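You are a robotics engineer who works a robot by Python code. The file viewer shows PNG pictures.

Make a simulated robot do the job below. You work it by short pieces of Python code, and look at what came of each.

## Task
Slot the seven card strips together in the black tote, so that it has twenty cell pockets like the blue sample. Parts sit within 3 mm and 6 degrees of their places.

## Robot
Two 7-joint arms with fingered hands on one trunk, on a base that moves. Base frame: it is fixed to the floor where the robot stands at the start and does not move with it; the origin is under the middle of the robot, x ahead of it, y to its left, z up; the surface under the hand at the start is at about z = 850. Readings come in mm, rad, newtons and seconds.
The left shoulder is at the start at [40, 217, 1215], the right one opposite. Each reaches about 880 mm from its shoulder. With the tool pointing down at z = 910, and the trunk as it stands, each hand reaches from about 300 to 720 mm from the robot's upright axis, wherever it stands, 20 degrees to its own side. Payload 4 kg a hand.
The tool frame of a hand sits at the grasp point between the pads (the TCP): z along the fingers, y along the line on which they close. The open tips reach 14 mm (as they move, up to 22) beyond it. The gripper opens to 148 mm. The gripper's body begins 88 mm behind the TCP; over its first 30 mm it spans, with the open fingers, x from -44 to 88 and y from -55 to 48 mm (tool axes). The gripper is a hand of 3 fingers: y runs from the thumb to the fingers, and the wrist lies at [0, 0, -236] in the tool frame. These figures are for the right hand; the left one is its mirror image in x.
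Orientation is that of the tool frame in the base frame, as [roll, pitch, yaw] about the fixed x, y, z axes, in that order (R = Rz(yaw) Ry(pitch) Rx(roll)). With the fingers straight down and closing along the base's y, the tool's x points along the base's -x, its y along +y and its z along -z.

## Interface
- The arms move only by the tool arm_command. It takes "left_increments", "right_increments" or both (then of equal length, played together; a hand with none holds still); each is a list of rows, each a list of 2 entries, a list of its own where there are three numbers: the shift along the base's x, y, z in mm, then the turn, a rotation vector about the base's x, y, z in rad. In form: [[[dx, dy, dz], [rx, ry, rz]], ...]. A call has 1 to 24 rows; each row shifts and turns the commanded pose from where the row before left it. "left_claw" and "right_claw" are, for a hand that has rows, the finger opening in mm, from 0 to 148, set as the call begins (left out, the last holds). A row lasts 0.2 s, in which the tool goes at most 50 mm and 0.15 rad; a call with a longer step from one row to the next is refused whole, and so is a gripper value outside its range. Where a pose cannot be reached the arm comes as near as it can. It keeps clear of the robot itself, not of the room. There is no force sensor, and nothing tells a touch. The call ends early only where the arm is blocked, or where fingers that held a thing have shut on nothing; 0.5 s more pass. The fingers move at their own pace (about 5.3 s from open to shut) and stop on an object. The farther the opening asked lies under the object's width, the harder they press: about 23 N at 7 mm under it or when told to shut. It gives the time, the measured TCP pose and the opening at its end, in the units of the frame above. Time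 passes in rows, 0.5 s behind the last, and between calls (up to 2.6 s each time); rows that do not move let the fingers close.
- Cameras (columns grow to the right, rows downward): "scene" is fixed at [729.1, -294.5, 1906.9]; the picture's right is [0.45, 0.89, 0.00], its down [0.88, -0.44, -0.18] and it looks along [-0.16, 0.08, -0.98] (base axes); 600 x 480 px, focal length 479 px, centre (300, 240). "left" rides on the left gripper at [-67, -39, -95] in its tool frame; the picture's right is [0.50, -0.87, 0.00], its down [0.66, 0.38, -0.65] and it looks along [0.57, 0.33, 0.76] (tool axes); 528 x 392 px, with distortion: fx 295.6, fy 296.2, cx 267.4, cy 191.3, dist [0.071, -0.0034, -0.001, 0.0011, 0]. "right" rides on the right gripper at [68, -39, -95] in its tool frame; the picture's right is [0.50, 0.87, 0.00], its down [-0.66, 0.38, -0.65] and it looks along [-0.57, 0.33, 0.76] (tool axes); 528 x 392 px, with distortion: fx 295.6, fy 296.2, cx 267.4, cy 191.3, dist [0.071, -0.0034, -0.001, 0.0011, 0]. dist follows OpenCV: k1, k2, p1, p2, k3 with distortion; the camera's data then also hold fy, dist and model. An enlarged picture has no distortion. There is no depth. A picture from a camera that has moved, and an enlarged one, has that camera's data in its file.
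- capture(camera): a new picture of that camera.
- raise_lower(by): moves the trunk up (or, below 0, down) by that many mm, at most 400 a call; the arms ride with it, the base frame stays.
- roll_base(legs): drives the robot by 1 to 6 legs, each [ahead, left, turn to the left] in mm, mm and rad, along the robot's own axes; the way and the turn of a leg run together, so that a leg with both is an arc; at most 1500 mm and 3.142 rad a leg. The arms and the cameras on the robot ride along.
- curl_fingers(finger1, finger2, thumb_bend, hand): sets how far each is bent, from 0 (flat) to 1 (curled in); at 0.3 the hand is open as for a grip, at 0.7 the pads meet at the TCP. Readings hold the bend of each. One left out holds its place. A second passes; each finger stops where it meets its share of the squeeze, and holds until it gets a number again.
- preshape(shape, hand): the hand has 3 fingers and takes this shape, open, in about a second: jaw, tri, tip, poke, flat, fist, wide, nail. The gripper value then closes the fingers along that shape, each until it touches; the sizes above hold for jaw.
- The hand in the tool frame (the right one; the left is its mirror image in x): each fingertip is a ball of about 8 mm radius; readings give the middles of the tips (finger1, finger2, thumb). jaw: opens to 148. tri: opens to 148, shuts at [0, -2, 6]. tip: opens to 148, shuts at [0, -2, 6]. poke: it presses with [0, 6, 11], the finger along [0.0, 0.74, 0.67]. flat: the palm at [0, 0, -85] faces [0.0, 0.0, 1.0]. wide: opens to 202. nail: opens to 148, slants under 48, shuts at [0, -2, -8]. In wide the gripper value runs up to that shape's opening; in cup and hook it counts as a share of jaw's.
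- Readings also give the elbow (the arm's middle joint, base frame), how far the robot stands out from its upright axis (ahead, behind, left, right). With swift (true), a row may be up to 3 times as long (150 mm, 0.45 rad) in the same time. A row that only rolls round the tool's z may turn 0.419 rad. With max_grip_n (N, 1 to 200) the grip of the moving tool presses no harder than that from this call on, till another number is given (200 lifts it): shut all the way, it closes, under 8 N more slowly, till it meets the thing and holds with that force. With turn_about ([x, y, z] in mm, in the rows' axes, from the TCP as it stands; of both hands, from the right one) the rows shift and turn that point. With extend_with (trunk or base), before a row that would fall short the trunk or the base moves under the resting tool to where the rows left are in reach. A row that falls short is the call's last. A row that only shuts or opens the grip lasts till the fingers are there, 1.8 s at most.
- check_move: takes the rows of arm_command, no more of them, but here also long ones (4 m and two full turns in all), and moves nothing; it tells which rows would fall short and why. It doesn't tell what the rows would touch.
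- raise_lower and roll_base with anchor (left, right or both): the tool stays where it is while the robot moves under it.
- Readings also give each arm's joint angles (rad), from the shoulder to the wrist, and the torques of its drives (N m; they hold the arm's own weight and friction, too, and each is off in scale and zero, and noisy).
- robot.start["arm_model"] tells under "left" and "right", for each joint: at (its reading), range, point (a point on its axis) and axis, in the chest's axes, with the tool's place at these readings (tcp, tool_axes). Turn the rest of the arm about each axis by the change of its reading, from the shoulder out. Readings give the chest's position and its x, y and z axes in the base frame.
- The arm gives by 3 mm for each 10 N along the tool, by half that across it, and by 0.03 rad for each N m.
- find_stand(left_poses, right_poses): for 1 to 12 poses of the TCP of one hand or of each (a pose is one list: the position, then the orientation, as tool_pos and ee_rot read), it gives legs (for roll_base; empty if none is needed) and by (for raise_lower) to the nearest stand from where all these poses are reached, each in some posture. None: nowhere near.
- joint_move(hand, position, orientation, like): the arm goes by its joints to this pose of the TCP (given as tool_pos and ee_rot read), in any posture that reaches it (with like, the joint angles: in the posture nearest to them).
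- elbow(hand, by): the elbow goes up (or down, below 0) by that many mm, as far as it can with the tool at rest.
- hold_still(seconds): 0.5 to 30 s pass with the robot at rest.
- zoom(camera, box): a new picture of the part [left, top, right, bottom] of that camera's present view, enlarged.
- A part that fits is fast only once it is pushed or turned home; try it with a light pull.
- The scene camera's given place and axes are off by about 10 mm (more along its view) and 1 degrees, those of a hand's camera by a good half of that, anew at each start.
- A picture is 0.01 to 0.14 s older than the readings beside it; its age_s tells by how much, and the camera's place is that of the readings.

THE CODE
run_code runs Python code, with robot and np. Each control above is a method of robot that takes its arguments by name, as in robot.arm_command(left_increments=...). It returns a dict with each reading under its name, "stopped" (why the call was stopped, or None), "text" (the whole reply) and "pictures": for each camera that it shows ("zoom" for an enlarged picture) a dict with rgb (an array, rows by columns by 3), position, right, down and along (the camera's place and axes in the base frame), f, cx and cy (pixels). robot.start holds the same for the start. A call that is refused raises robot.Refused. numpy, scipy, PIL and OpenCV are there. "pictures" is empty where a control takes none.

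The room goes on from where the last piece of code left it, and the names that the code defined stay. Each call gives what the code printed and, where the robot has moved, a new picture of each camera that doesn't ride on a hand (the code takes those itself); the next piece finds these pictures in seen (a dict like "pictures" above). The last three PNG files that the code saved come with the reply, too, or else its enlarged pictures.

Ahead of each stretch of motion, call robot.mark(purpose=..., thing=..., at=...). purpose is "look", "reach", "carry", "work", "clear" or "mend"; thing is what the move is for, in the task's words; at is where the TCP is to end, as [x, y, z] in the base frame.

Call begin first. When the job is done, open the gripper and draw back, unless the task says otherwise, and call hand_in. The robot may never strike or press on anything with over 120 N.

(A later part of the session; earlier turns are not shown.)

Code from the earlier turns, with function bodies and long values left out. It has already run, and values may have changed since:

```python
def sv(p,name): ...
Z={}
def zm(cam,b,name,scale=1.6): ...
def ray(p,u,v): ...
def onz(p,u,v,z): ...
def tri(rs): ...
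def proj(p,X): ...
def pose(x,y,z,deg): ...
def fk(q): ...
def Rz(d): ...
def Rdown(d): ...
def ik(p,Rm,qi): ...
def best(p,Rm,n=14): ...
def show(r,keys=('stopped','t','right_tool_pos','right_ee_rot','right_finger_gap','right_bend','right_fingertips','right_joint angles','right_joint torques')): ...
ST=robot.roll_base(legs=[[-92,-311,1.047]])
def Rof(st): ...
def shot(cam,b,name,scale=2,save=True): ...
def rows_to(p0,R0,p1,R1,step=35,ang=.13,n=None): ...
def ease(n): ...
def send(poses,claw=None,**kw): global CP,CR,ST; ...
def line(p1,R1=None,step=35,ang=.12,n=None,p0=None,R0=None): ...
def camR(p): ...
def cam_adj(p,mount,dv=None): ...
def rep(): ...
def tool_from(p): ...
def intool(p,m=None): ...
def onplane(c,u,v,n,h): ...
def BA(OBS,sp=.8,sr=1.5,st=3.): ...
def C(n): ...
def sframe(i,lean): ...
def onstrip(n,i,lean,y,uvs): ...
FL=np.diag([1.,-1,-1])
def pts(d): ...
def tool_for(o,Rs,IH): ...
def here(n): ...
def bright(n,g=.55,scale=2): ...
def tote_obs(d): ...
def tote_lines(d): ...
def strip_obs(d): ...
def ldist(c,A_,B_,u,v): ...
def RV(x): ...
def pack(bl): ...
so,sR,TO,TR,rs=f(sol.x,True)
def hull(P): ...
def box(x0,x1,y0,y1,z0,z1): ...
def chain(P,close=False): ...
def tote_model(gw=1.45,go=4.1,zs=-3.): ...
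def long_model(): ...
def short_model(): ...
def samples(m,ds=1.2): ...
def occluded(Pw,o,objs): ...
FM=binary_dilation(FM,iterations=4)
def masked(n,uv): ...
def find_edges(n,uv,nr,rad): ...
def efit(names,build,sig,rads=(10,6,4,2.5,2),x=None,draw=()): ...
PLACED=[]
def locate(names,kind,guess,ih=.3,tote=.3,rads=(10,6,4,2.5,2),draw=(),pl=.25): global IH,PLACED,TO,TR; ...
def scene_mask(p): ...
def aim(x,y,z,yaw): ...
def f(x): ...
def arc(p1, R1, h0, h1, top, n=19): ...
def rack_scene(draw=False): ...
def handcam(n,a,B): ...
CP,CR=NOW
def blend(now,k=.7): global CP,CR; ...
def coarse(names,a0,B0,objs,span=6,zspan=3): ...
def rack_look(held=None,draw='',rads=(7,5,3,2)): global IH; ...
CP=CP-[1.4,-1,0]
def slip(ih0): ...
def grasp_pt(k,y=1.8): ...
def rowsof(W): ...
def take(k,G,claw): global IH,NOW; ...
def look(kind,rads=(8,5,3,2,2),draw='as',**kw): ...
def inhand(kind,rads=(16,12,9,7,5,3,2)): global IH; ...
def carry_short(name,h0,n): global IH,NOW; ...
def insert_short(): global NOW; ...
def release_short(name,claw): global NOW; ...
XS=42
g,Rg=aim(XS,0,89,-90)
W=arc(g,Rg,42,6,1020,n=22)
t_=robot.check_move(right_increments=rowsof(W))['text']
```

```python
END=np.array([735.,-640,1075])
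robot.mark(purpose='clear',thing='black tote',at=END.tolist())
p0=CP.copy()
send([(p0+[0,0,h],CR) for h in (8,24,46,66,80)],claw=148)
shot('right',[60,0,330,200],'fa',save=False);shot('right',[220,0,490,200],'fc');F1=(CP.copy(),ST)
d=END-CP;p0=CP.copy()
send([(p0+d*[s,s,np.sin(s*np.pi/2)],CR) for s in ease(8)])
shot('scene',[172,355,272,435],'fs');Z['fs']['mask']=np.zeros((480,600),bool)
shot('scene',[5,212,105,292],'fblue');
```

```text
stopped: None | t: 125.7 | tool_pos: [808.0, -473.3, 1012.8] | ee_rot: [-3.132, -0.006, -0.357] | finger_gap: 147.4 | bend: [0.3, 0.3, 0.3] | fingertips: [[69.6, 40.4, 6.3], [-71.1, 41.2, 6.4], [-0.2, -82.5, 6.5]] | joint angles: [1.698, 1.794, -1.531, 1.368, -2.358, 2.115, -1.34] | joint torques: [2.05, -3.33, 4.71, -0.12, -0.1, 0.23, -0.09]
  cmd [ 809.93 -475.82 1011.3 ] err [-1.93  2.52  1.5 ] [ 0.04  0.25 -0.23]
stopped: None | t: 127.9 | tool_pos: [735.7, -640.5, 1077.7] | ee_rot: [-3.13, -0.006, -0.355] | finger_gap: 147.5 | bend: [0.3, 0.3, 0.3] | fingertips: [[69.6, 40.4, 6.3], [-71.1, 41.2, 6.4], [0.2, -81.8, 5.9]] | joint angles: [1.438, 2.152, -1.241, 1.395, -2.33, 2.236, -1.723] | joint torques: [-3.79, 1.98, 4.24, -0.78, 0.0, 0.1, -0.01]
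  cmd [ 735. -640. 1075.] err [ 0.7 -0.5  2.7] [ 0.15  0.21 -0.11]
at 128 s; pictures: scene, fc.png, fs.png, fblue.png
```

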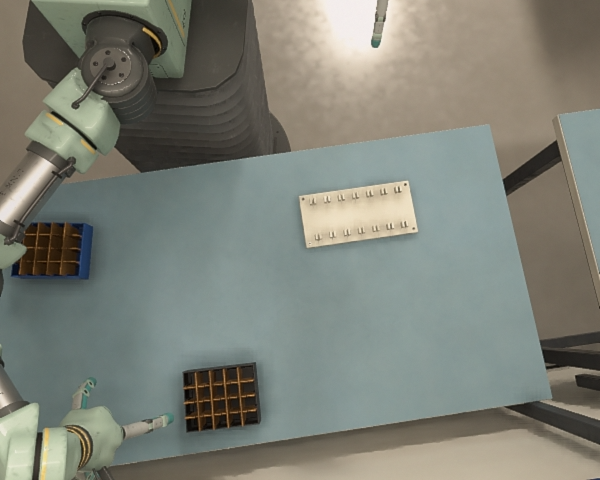

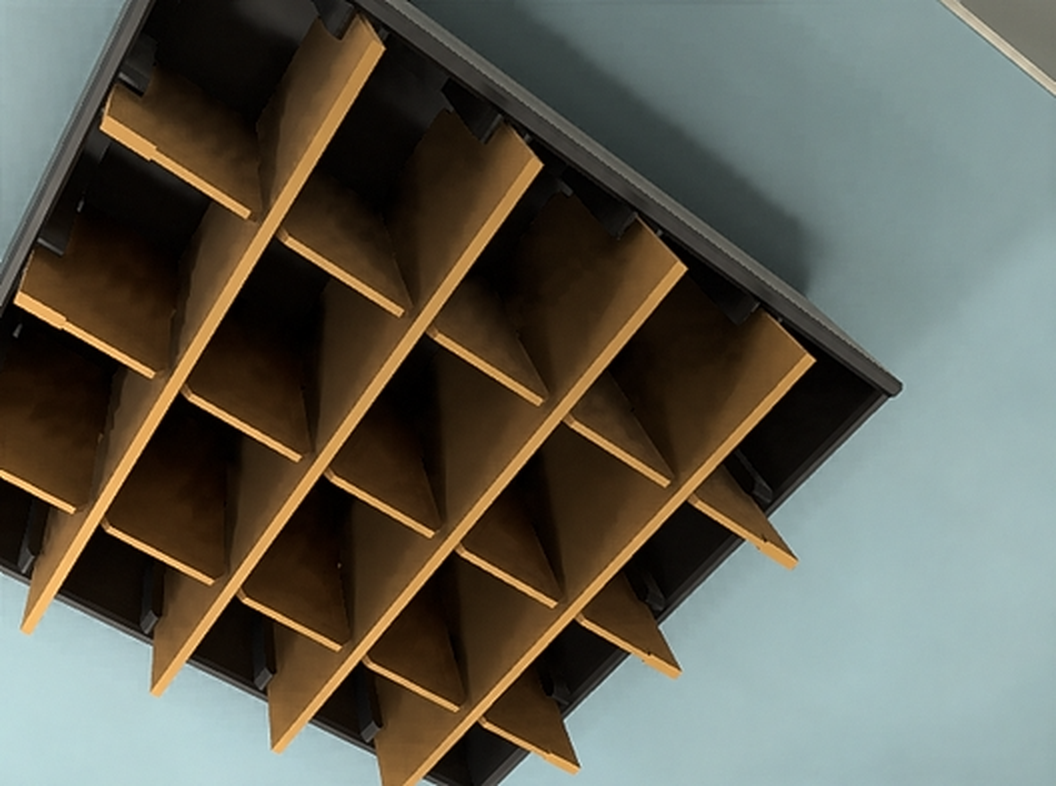

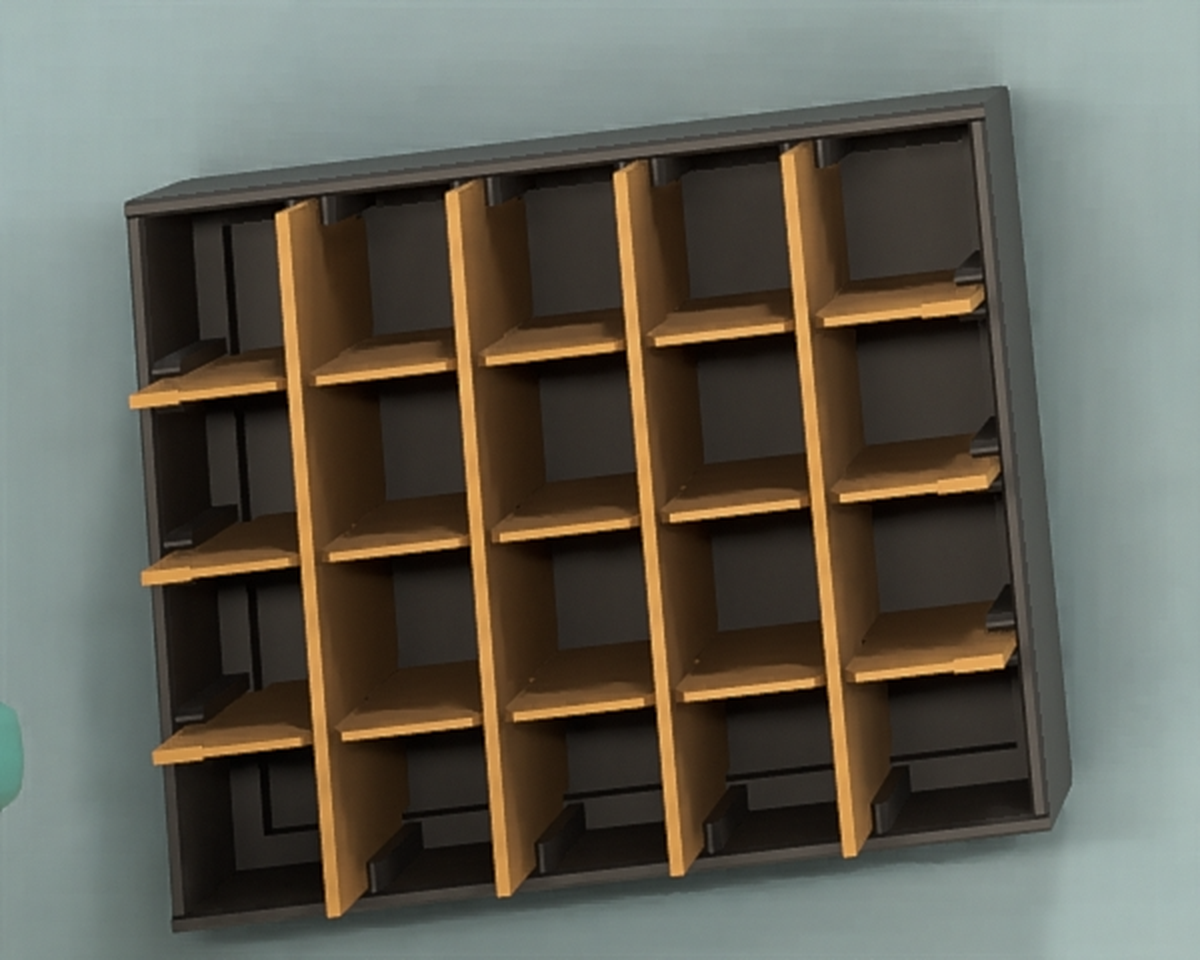

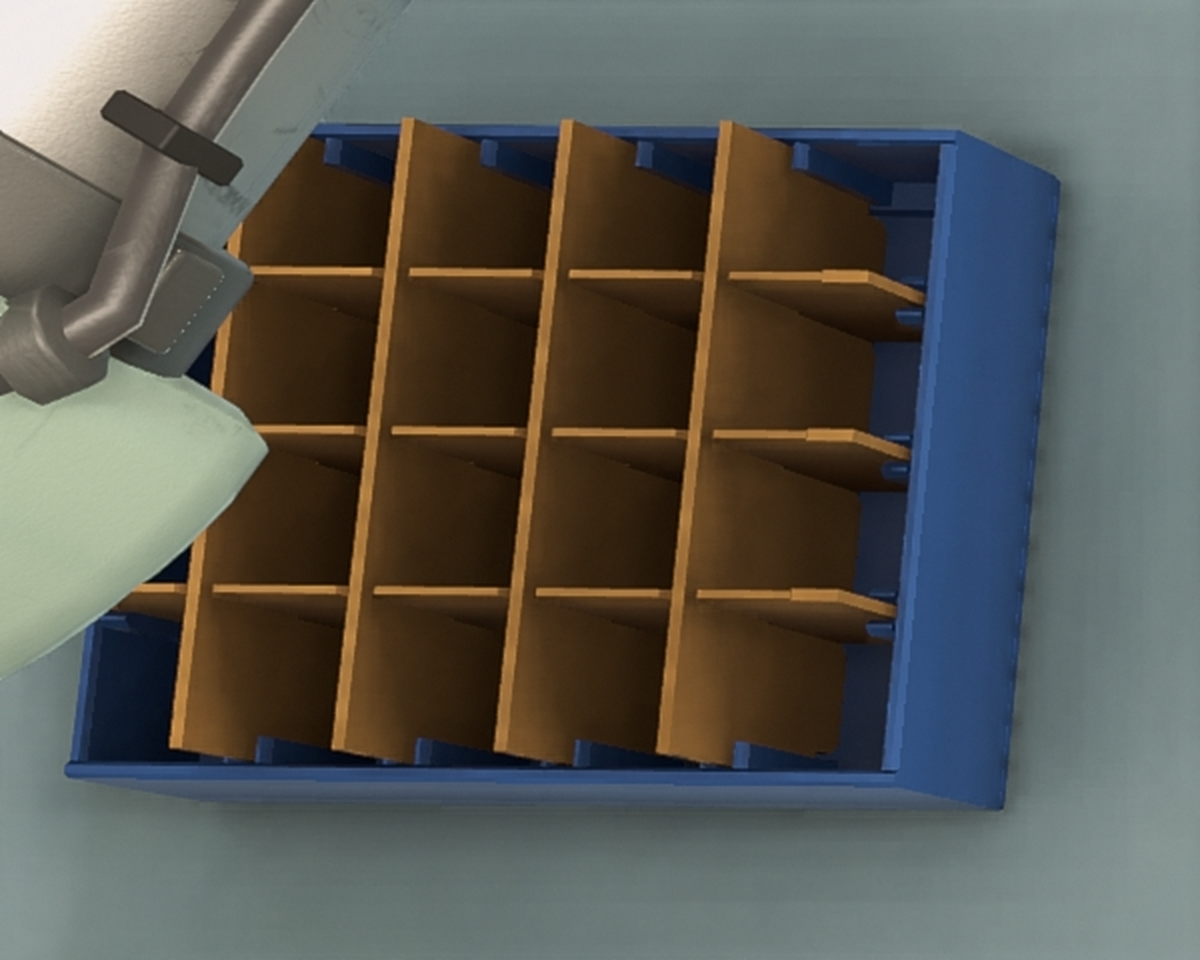

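```python
FM0=FM;FM=np.zeros_like(FM0)
a1,B1=tool_from(Z['fc'])
a=coarse(['fa','fc'],a1,B1,[('tote',(TO,TR))]+[(m,(TO+TR@p_,TR@R_)) for m,(p_,R_) in PLACED],span=4.5)
now=locate(['fa','fc','fs'],None,(a,B1),rads=(7,5,3,2,2),pl=1.5,draw=['fc'])
print(TO,ST['right_elbow'])
```

```text
fit [('fa', 0, '201/235', 0.35), ('fa', 1, '153/167', 0.28), ('fa', 2, '126/141', 0.28), ('fa', 3, '105/115', 0.34), ('fa', 4, '13/13', 0.66), ('fa', 5, '64/78', 0.19), ('fa', 6, '121/127', 0.22), ('fa', 7, '170/179', 0.22), ('fc', 0, '317/368', 0.33), ('fc', 1, '184/189', 0.27), ('fc', 2, '209/221', 0.27), ('fc', 3, '204/217', 0.34), ('fc', 4, '126/137', 0.27), ('fc', 5, '151/175', 0.25), ('fc', 6, '155/176', 0.27), ('fc', 7, '170/179', 0.24), ('fs', 0, '713/859', 0.4), ('fs', 1, '202/242', 0.37), ('fs', 2, '217/240', 0.51), ('fs', 3, '194/234', 0.43), ('fs', 4, '161/189', 0.36), ('fs', 5, '159/191', 0.38), ('fs', 6, '153/190', 0.41), ('fs', 7, '173/191', 0.39)]
  d tool [-0.33  0.07  0.34 -0.08 -0.   -0.02] d inhand [-0.  0.  0.  0.  0. -0.] d tote [ 0.05 -0.06 -0.05]
   long top [ 0.5  28.36 22.57] low [  0.38  28.14 -32.43] rot [-0.23  0.13  0.01]
   long top [ 0.58  0.36 22.51] low [  0.48   0.34 -32.49] rot [-0.02  0.1   0.01]
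   long top [  0.42 -27.79  22.46] low [  0.56 -27.63 -32.54] rot [ 0.17 -0.14 -0.09]
   short top [-41.35   0.01  23.23] low [-40.88   0.18 -31.77] rot [ 0.18 -0.49  0.17]
   short top [-13.67   0.16  22.85] low [-13.22   0.06 -32.14] rot [-0.11 -0.46 -0.  ]
   short top [14.3   0.3  22.72] low [ 14.33  -0.01 -32.28] rot [-0.32 -0.03  0.18]
   short top [42.06  0.24 21.9 ] low [ 42.04   0.12 -33.1 ] rot [-0.13  0.02  0.23]
[ 782.52 -507.17  896.44] [459.9, -690.6, 1249.6]
at 128 s; pictures: o_fc.png
```

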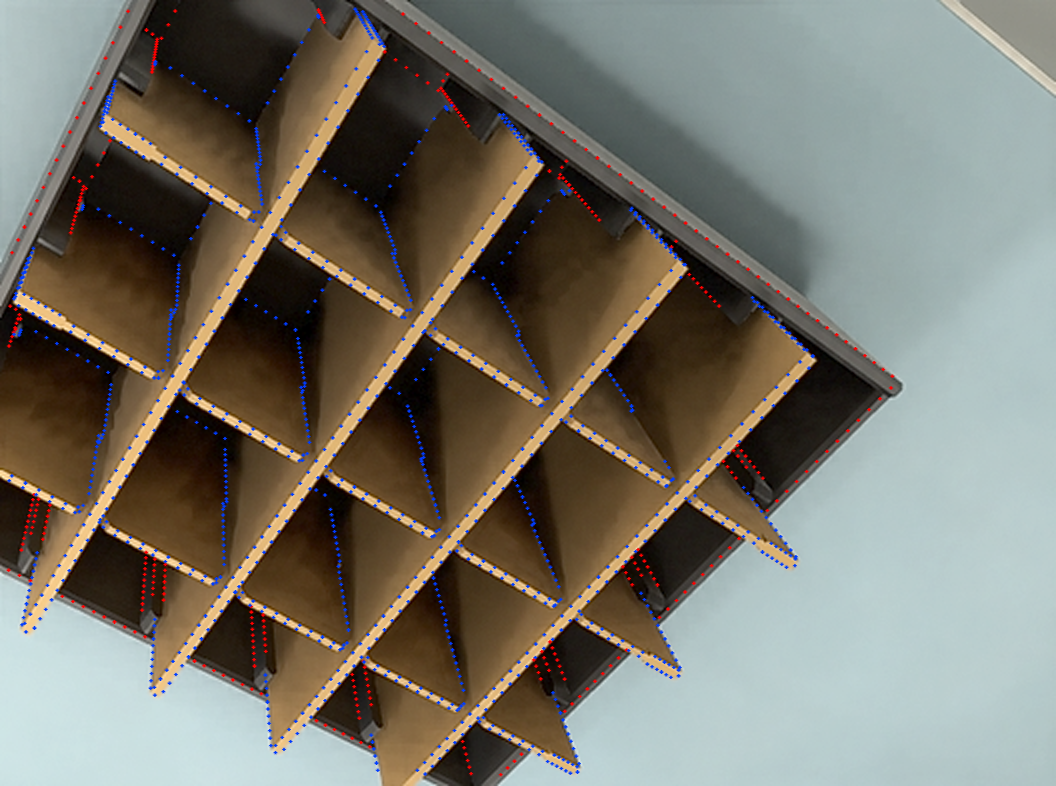

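```python
NOM=[('long',(np.array([0,y,20.4]),np.eye(3))) for y in(28,0,-28)]+[('short',(np.array([x,0,20.4]),Rz(-90))) for x in(-42,-14,14,42)]
for dz in(0,2.5):
    PLACED=[(m,(t+[0,0,dz],R_)) for m,(t,R_) in NOM];print('scene only, start +',dz)
    locate(['fs'],None,(a,B1),rads=(4,3,2,2),pl=1.5)
PLACED=list(NOM);print('both, camera started lower',F1[0],a1,now[0])
locate(['fa','fc','fs'],None,(now[0]-[0,0,2.2],now[1]),rads=(3,2,2,1.5),pl=1.5,draw=['fc']);
```

```text
scene only, start + 0
  fit [('fs', 0, '703/870', 0.31), ('fs', 1, '233/243', 0.42), ('fs', 2, '215/241', 0.36), ('fs', 3, '218/242', 0.45), ('fs', 4, '167/187', 0.24), ('fs', 5, '160/186', 0.28), ('fs', 6, '154/187', 0.27), ('fs', 7, '175/189', 0.24)]
  d tool [0. 0. 0. 0. 0. 0.] d inhand [0. 0. 0. 0. 0. 0.] d tote [ 0.02 -0.1   0.01]
   long top [ 0.04 28.04 19.94] low [ -0.1   27.97 -35.06] rot [-0.07  0.15 -0.03]
   long top [ 0.18  0.05 20.1 ] low [ -0.05   0.11 -34.9 ] rot [ 0.07  0.24 -0.05]
   long top [  0.13 -28.02  20.33] low [  0.53 -27.88 -34.67] rot [ 0.15 -0.42 -0.06]
   short top [-41.87   0.04  20.24] low [-41.4    0.09 -34.76] rot [ 0.05 -0.5   0.17]
   short top [-13.97   0.13  20.38] low [-13.53   0.25 -34.62] rot [ 0.13 -0.46 -0.14]
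   short top [14.07  0.19 20.44] low [ 14.12   0.43 -34.56] rot [ 0.25 -0.06  0.  ]
   short top [41.94 -0.03 20.28] low [ 42.1    0.24 -34.72] rot [ 0.29 -0.17  0.13]
scene only, start + 2.5
  fit [('fs', 0, '700/867', 0.32), ('fs', 1, '233/244', 0.45), ('fs', 2, '227/244', 0.45), ('fs', 3, '223/240', 0.49), ('fs', 4, '166/186', 0.25), ('fs', 5, '160/187', 0.27), ('fs', 6, '158/188', 0.31), ('fs', 7, '173/189', 0.26)]
  d tool [0. 0. 0. 0. 0. 0.] d inhand [0. 0. 0. 0. 0. 0.] d tote [0. 0. 0.]
   long top [ 0.36 28.3  22.02] low [  0.55  28.15 -32.98] rot [-0.15 -0.2   0.03]
   long top [ 0.4   0.37 22.27] low [  0.97   0.36 -32.72] rot [-0.   -0.59  0.05]
   long top [  0.46 -27.67  22.18] low [  1.09 -27.61 -32.81] rot [ 0.06 -0.66  0.02]
   short top [-41.61   0.16  21.44] low [-41.15   0.21 -33.56] rot [ 0.05 -0.48  0.14]
   short top [-13.73   0.25  21.65] low [-13.3    0.39 -33.35] rot [ 0.15 -0.44 -0.17]
   short top [14.28  0.32 21.78] low [ 14.32   0.57 -33.22] rot [ 0.27 -0.04 -0.03]
   short top [42.15  0.11 21.85] low [ 42.3    0.44 -33.15] rot [ 0.34 -0.16  0.1 ]
both, camera started lower [ 809.93 -475.82 1011.3 ] [ 809.96 -474.   1012.32] [ 810.38 -473.18 1013.65]
  fit [('fa', 0, '237/266', 0.26), ('fa', 1, '153/167', 0.3), ('fa', 2, '129/143', 0.3), ('fa', 3, '111/117', 0.32), ('fa', 4, '10/11', 0.13), ('fa', 5, '63/77', 0.12), ('fa', 6, '119/125', 0.21), ('fa', 7, '172/178', 0.22), ('fc', 0, '364/405', 0.3), ('fc', 1, '182/189', 0.28), ('fc', 2, '210/222', 0.27), ('fc', 3, '212/226', 0.32), ('fc', 4, '127/136', 0.22), ('fc', 5, '152/173', 0.23), ('fc', 6, '157/174', 0.24), ('fc', 7, '172/178', 0.23), ('fs', 0, '706/871', 0.32), ('fs', 1, '191/243', 0.27), ('fs', 2, '192/242', 0.37), ('fs', 3, '221/241', 0.46), ('fs', 4, '167/187', 0.28), ('fs', 5, '162/188',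 0.29), ('fs', 6, '156/188', 0.34), ('fs', 7, '177/191', 0.35)]
  d tool [-0.26 -0.47  0.41  0.13 -0.16 -0.01] d inhand [0. 0. 0. 0. 0. 0.] d tote [-0.    0.02  0.01]
   long top [ 0.35 28.27 20.66] low [  0.37  28.02 -34.34] rot [-0.26 -0.02 -0.01]
   long top [ 0.42  0.28 20.66] low [  0.49   0.18 -34.34] rot [-0.1  -0.07 -0.02]
   long top [  0.28 -27.91  20.91] low [  0.52 -27.8  -34.09] rot [ 0.11 -0.25 -0.12]
   short top [-41.84   0.    20.67] low [-41.35   0.06 -34.33] rot [ 0.06 -0.51  0.17]
   short top [-14.     0.14  20.57] low [-13.54   0.06 -34.43] rot [-0.08 -0.48 -0.08]
   short top [14.04  0.28 20.58] low [ 14.11   0.05 -34.42] rot [-0.24 -0.08  0.11]
   short top [41.92  0.12 20.32] low [ 42.     0.   -34.68] rot [-0.12 -0.08  0.21]
at 128 s; pictures: o_fc.png
```

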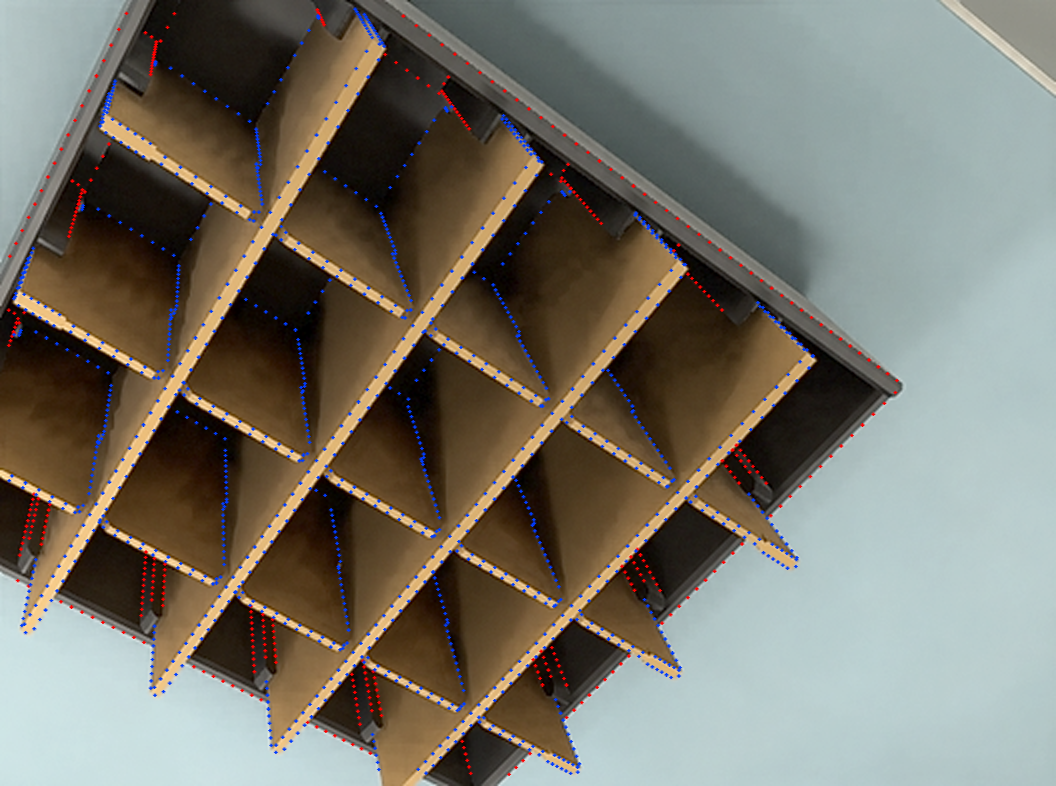

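Request:
hand_in()

```text
Handed in.
```

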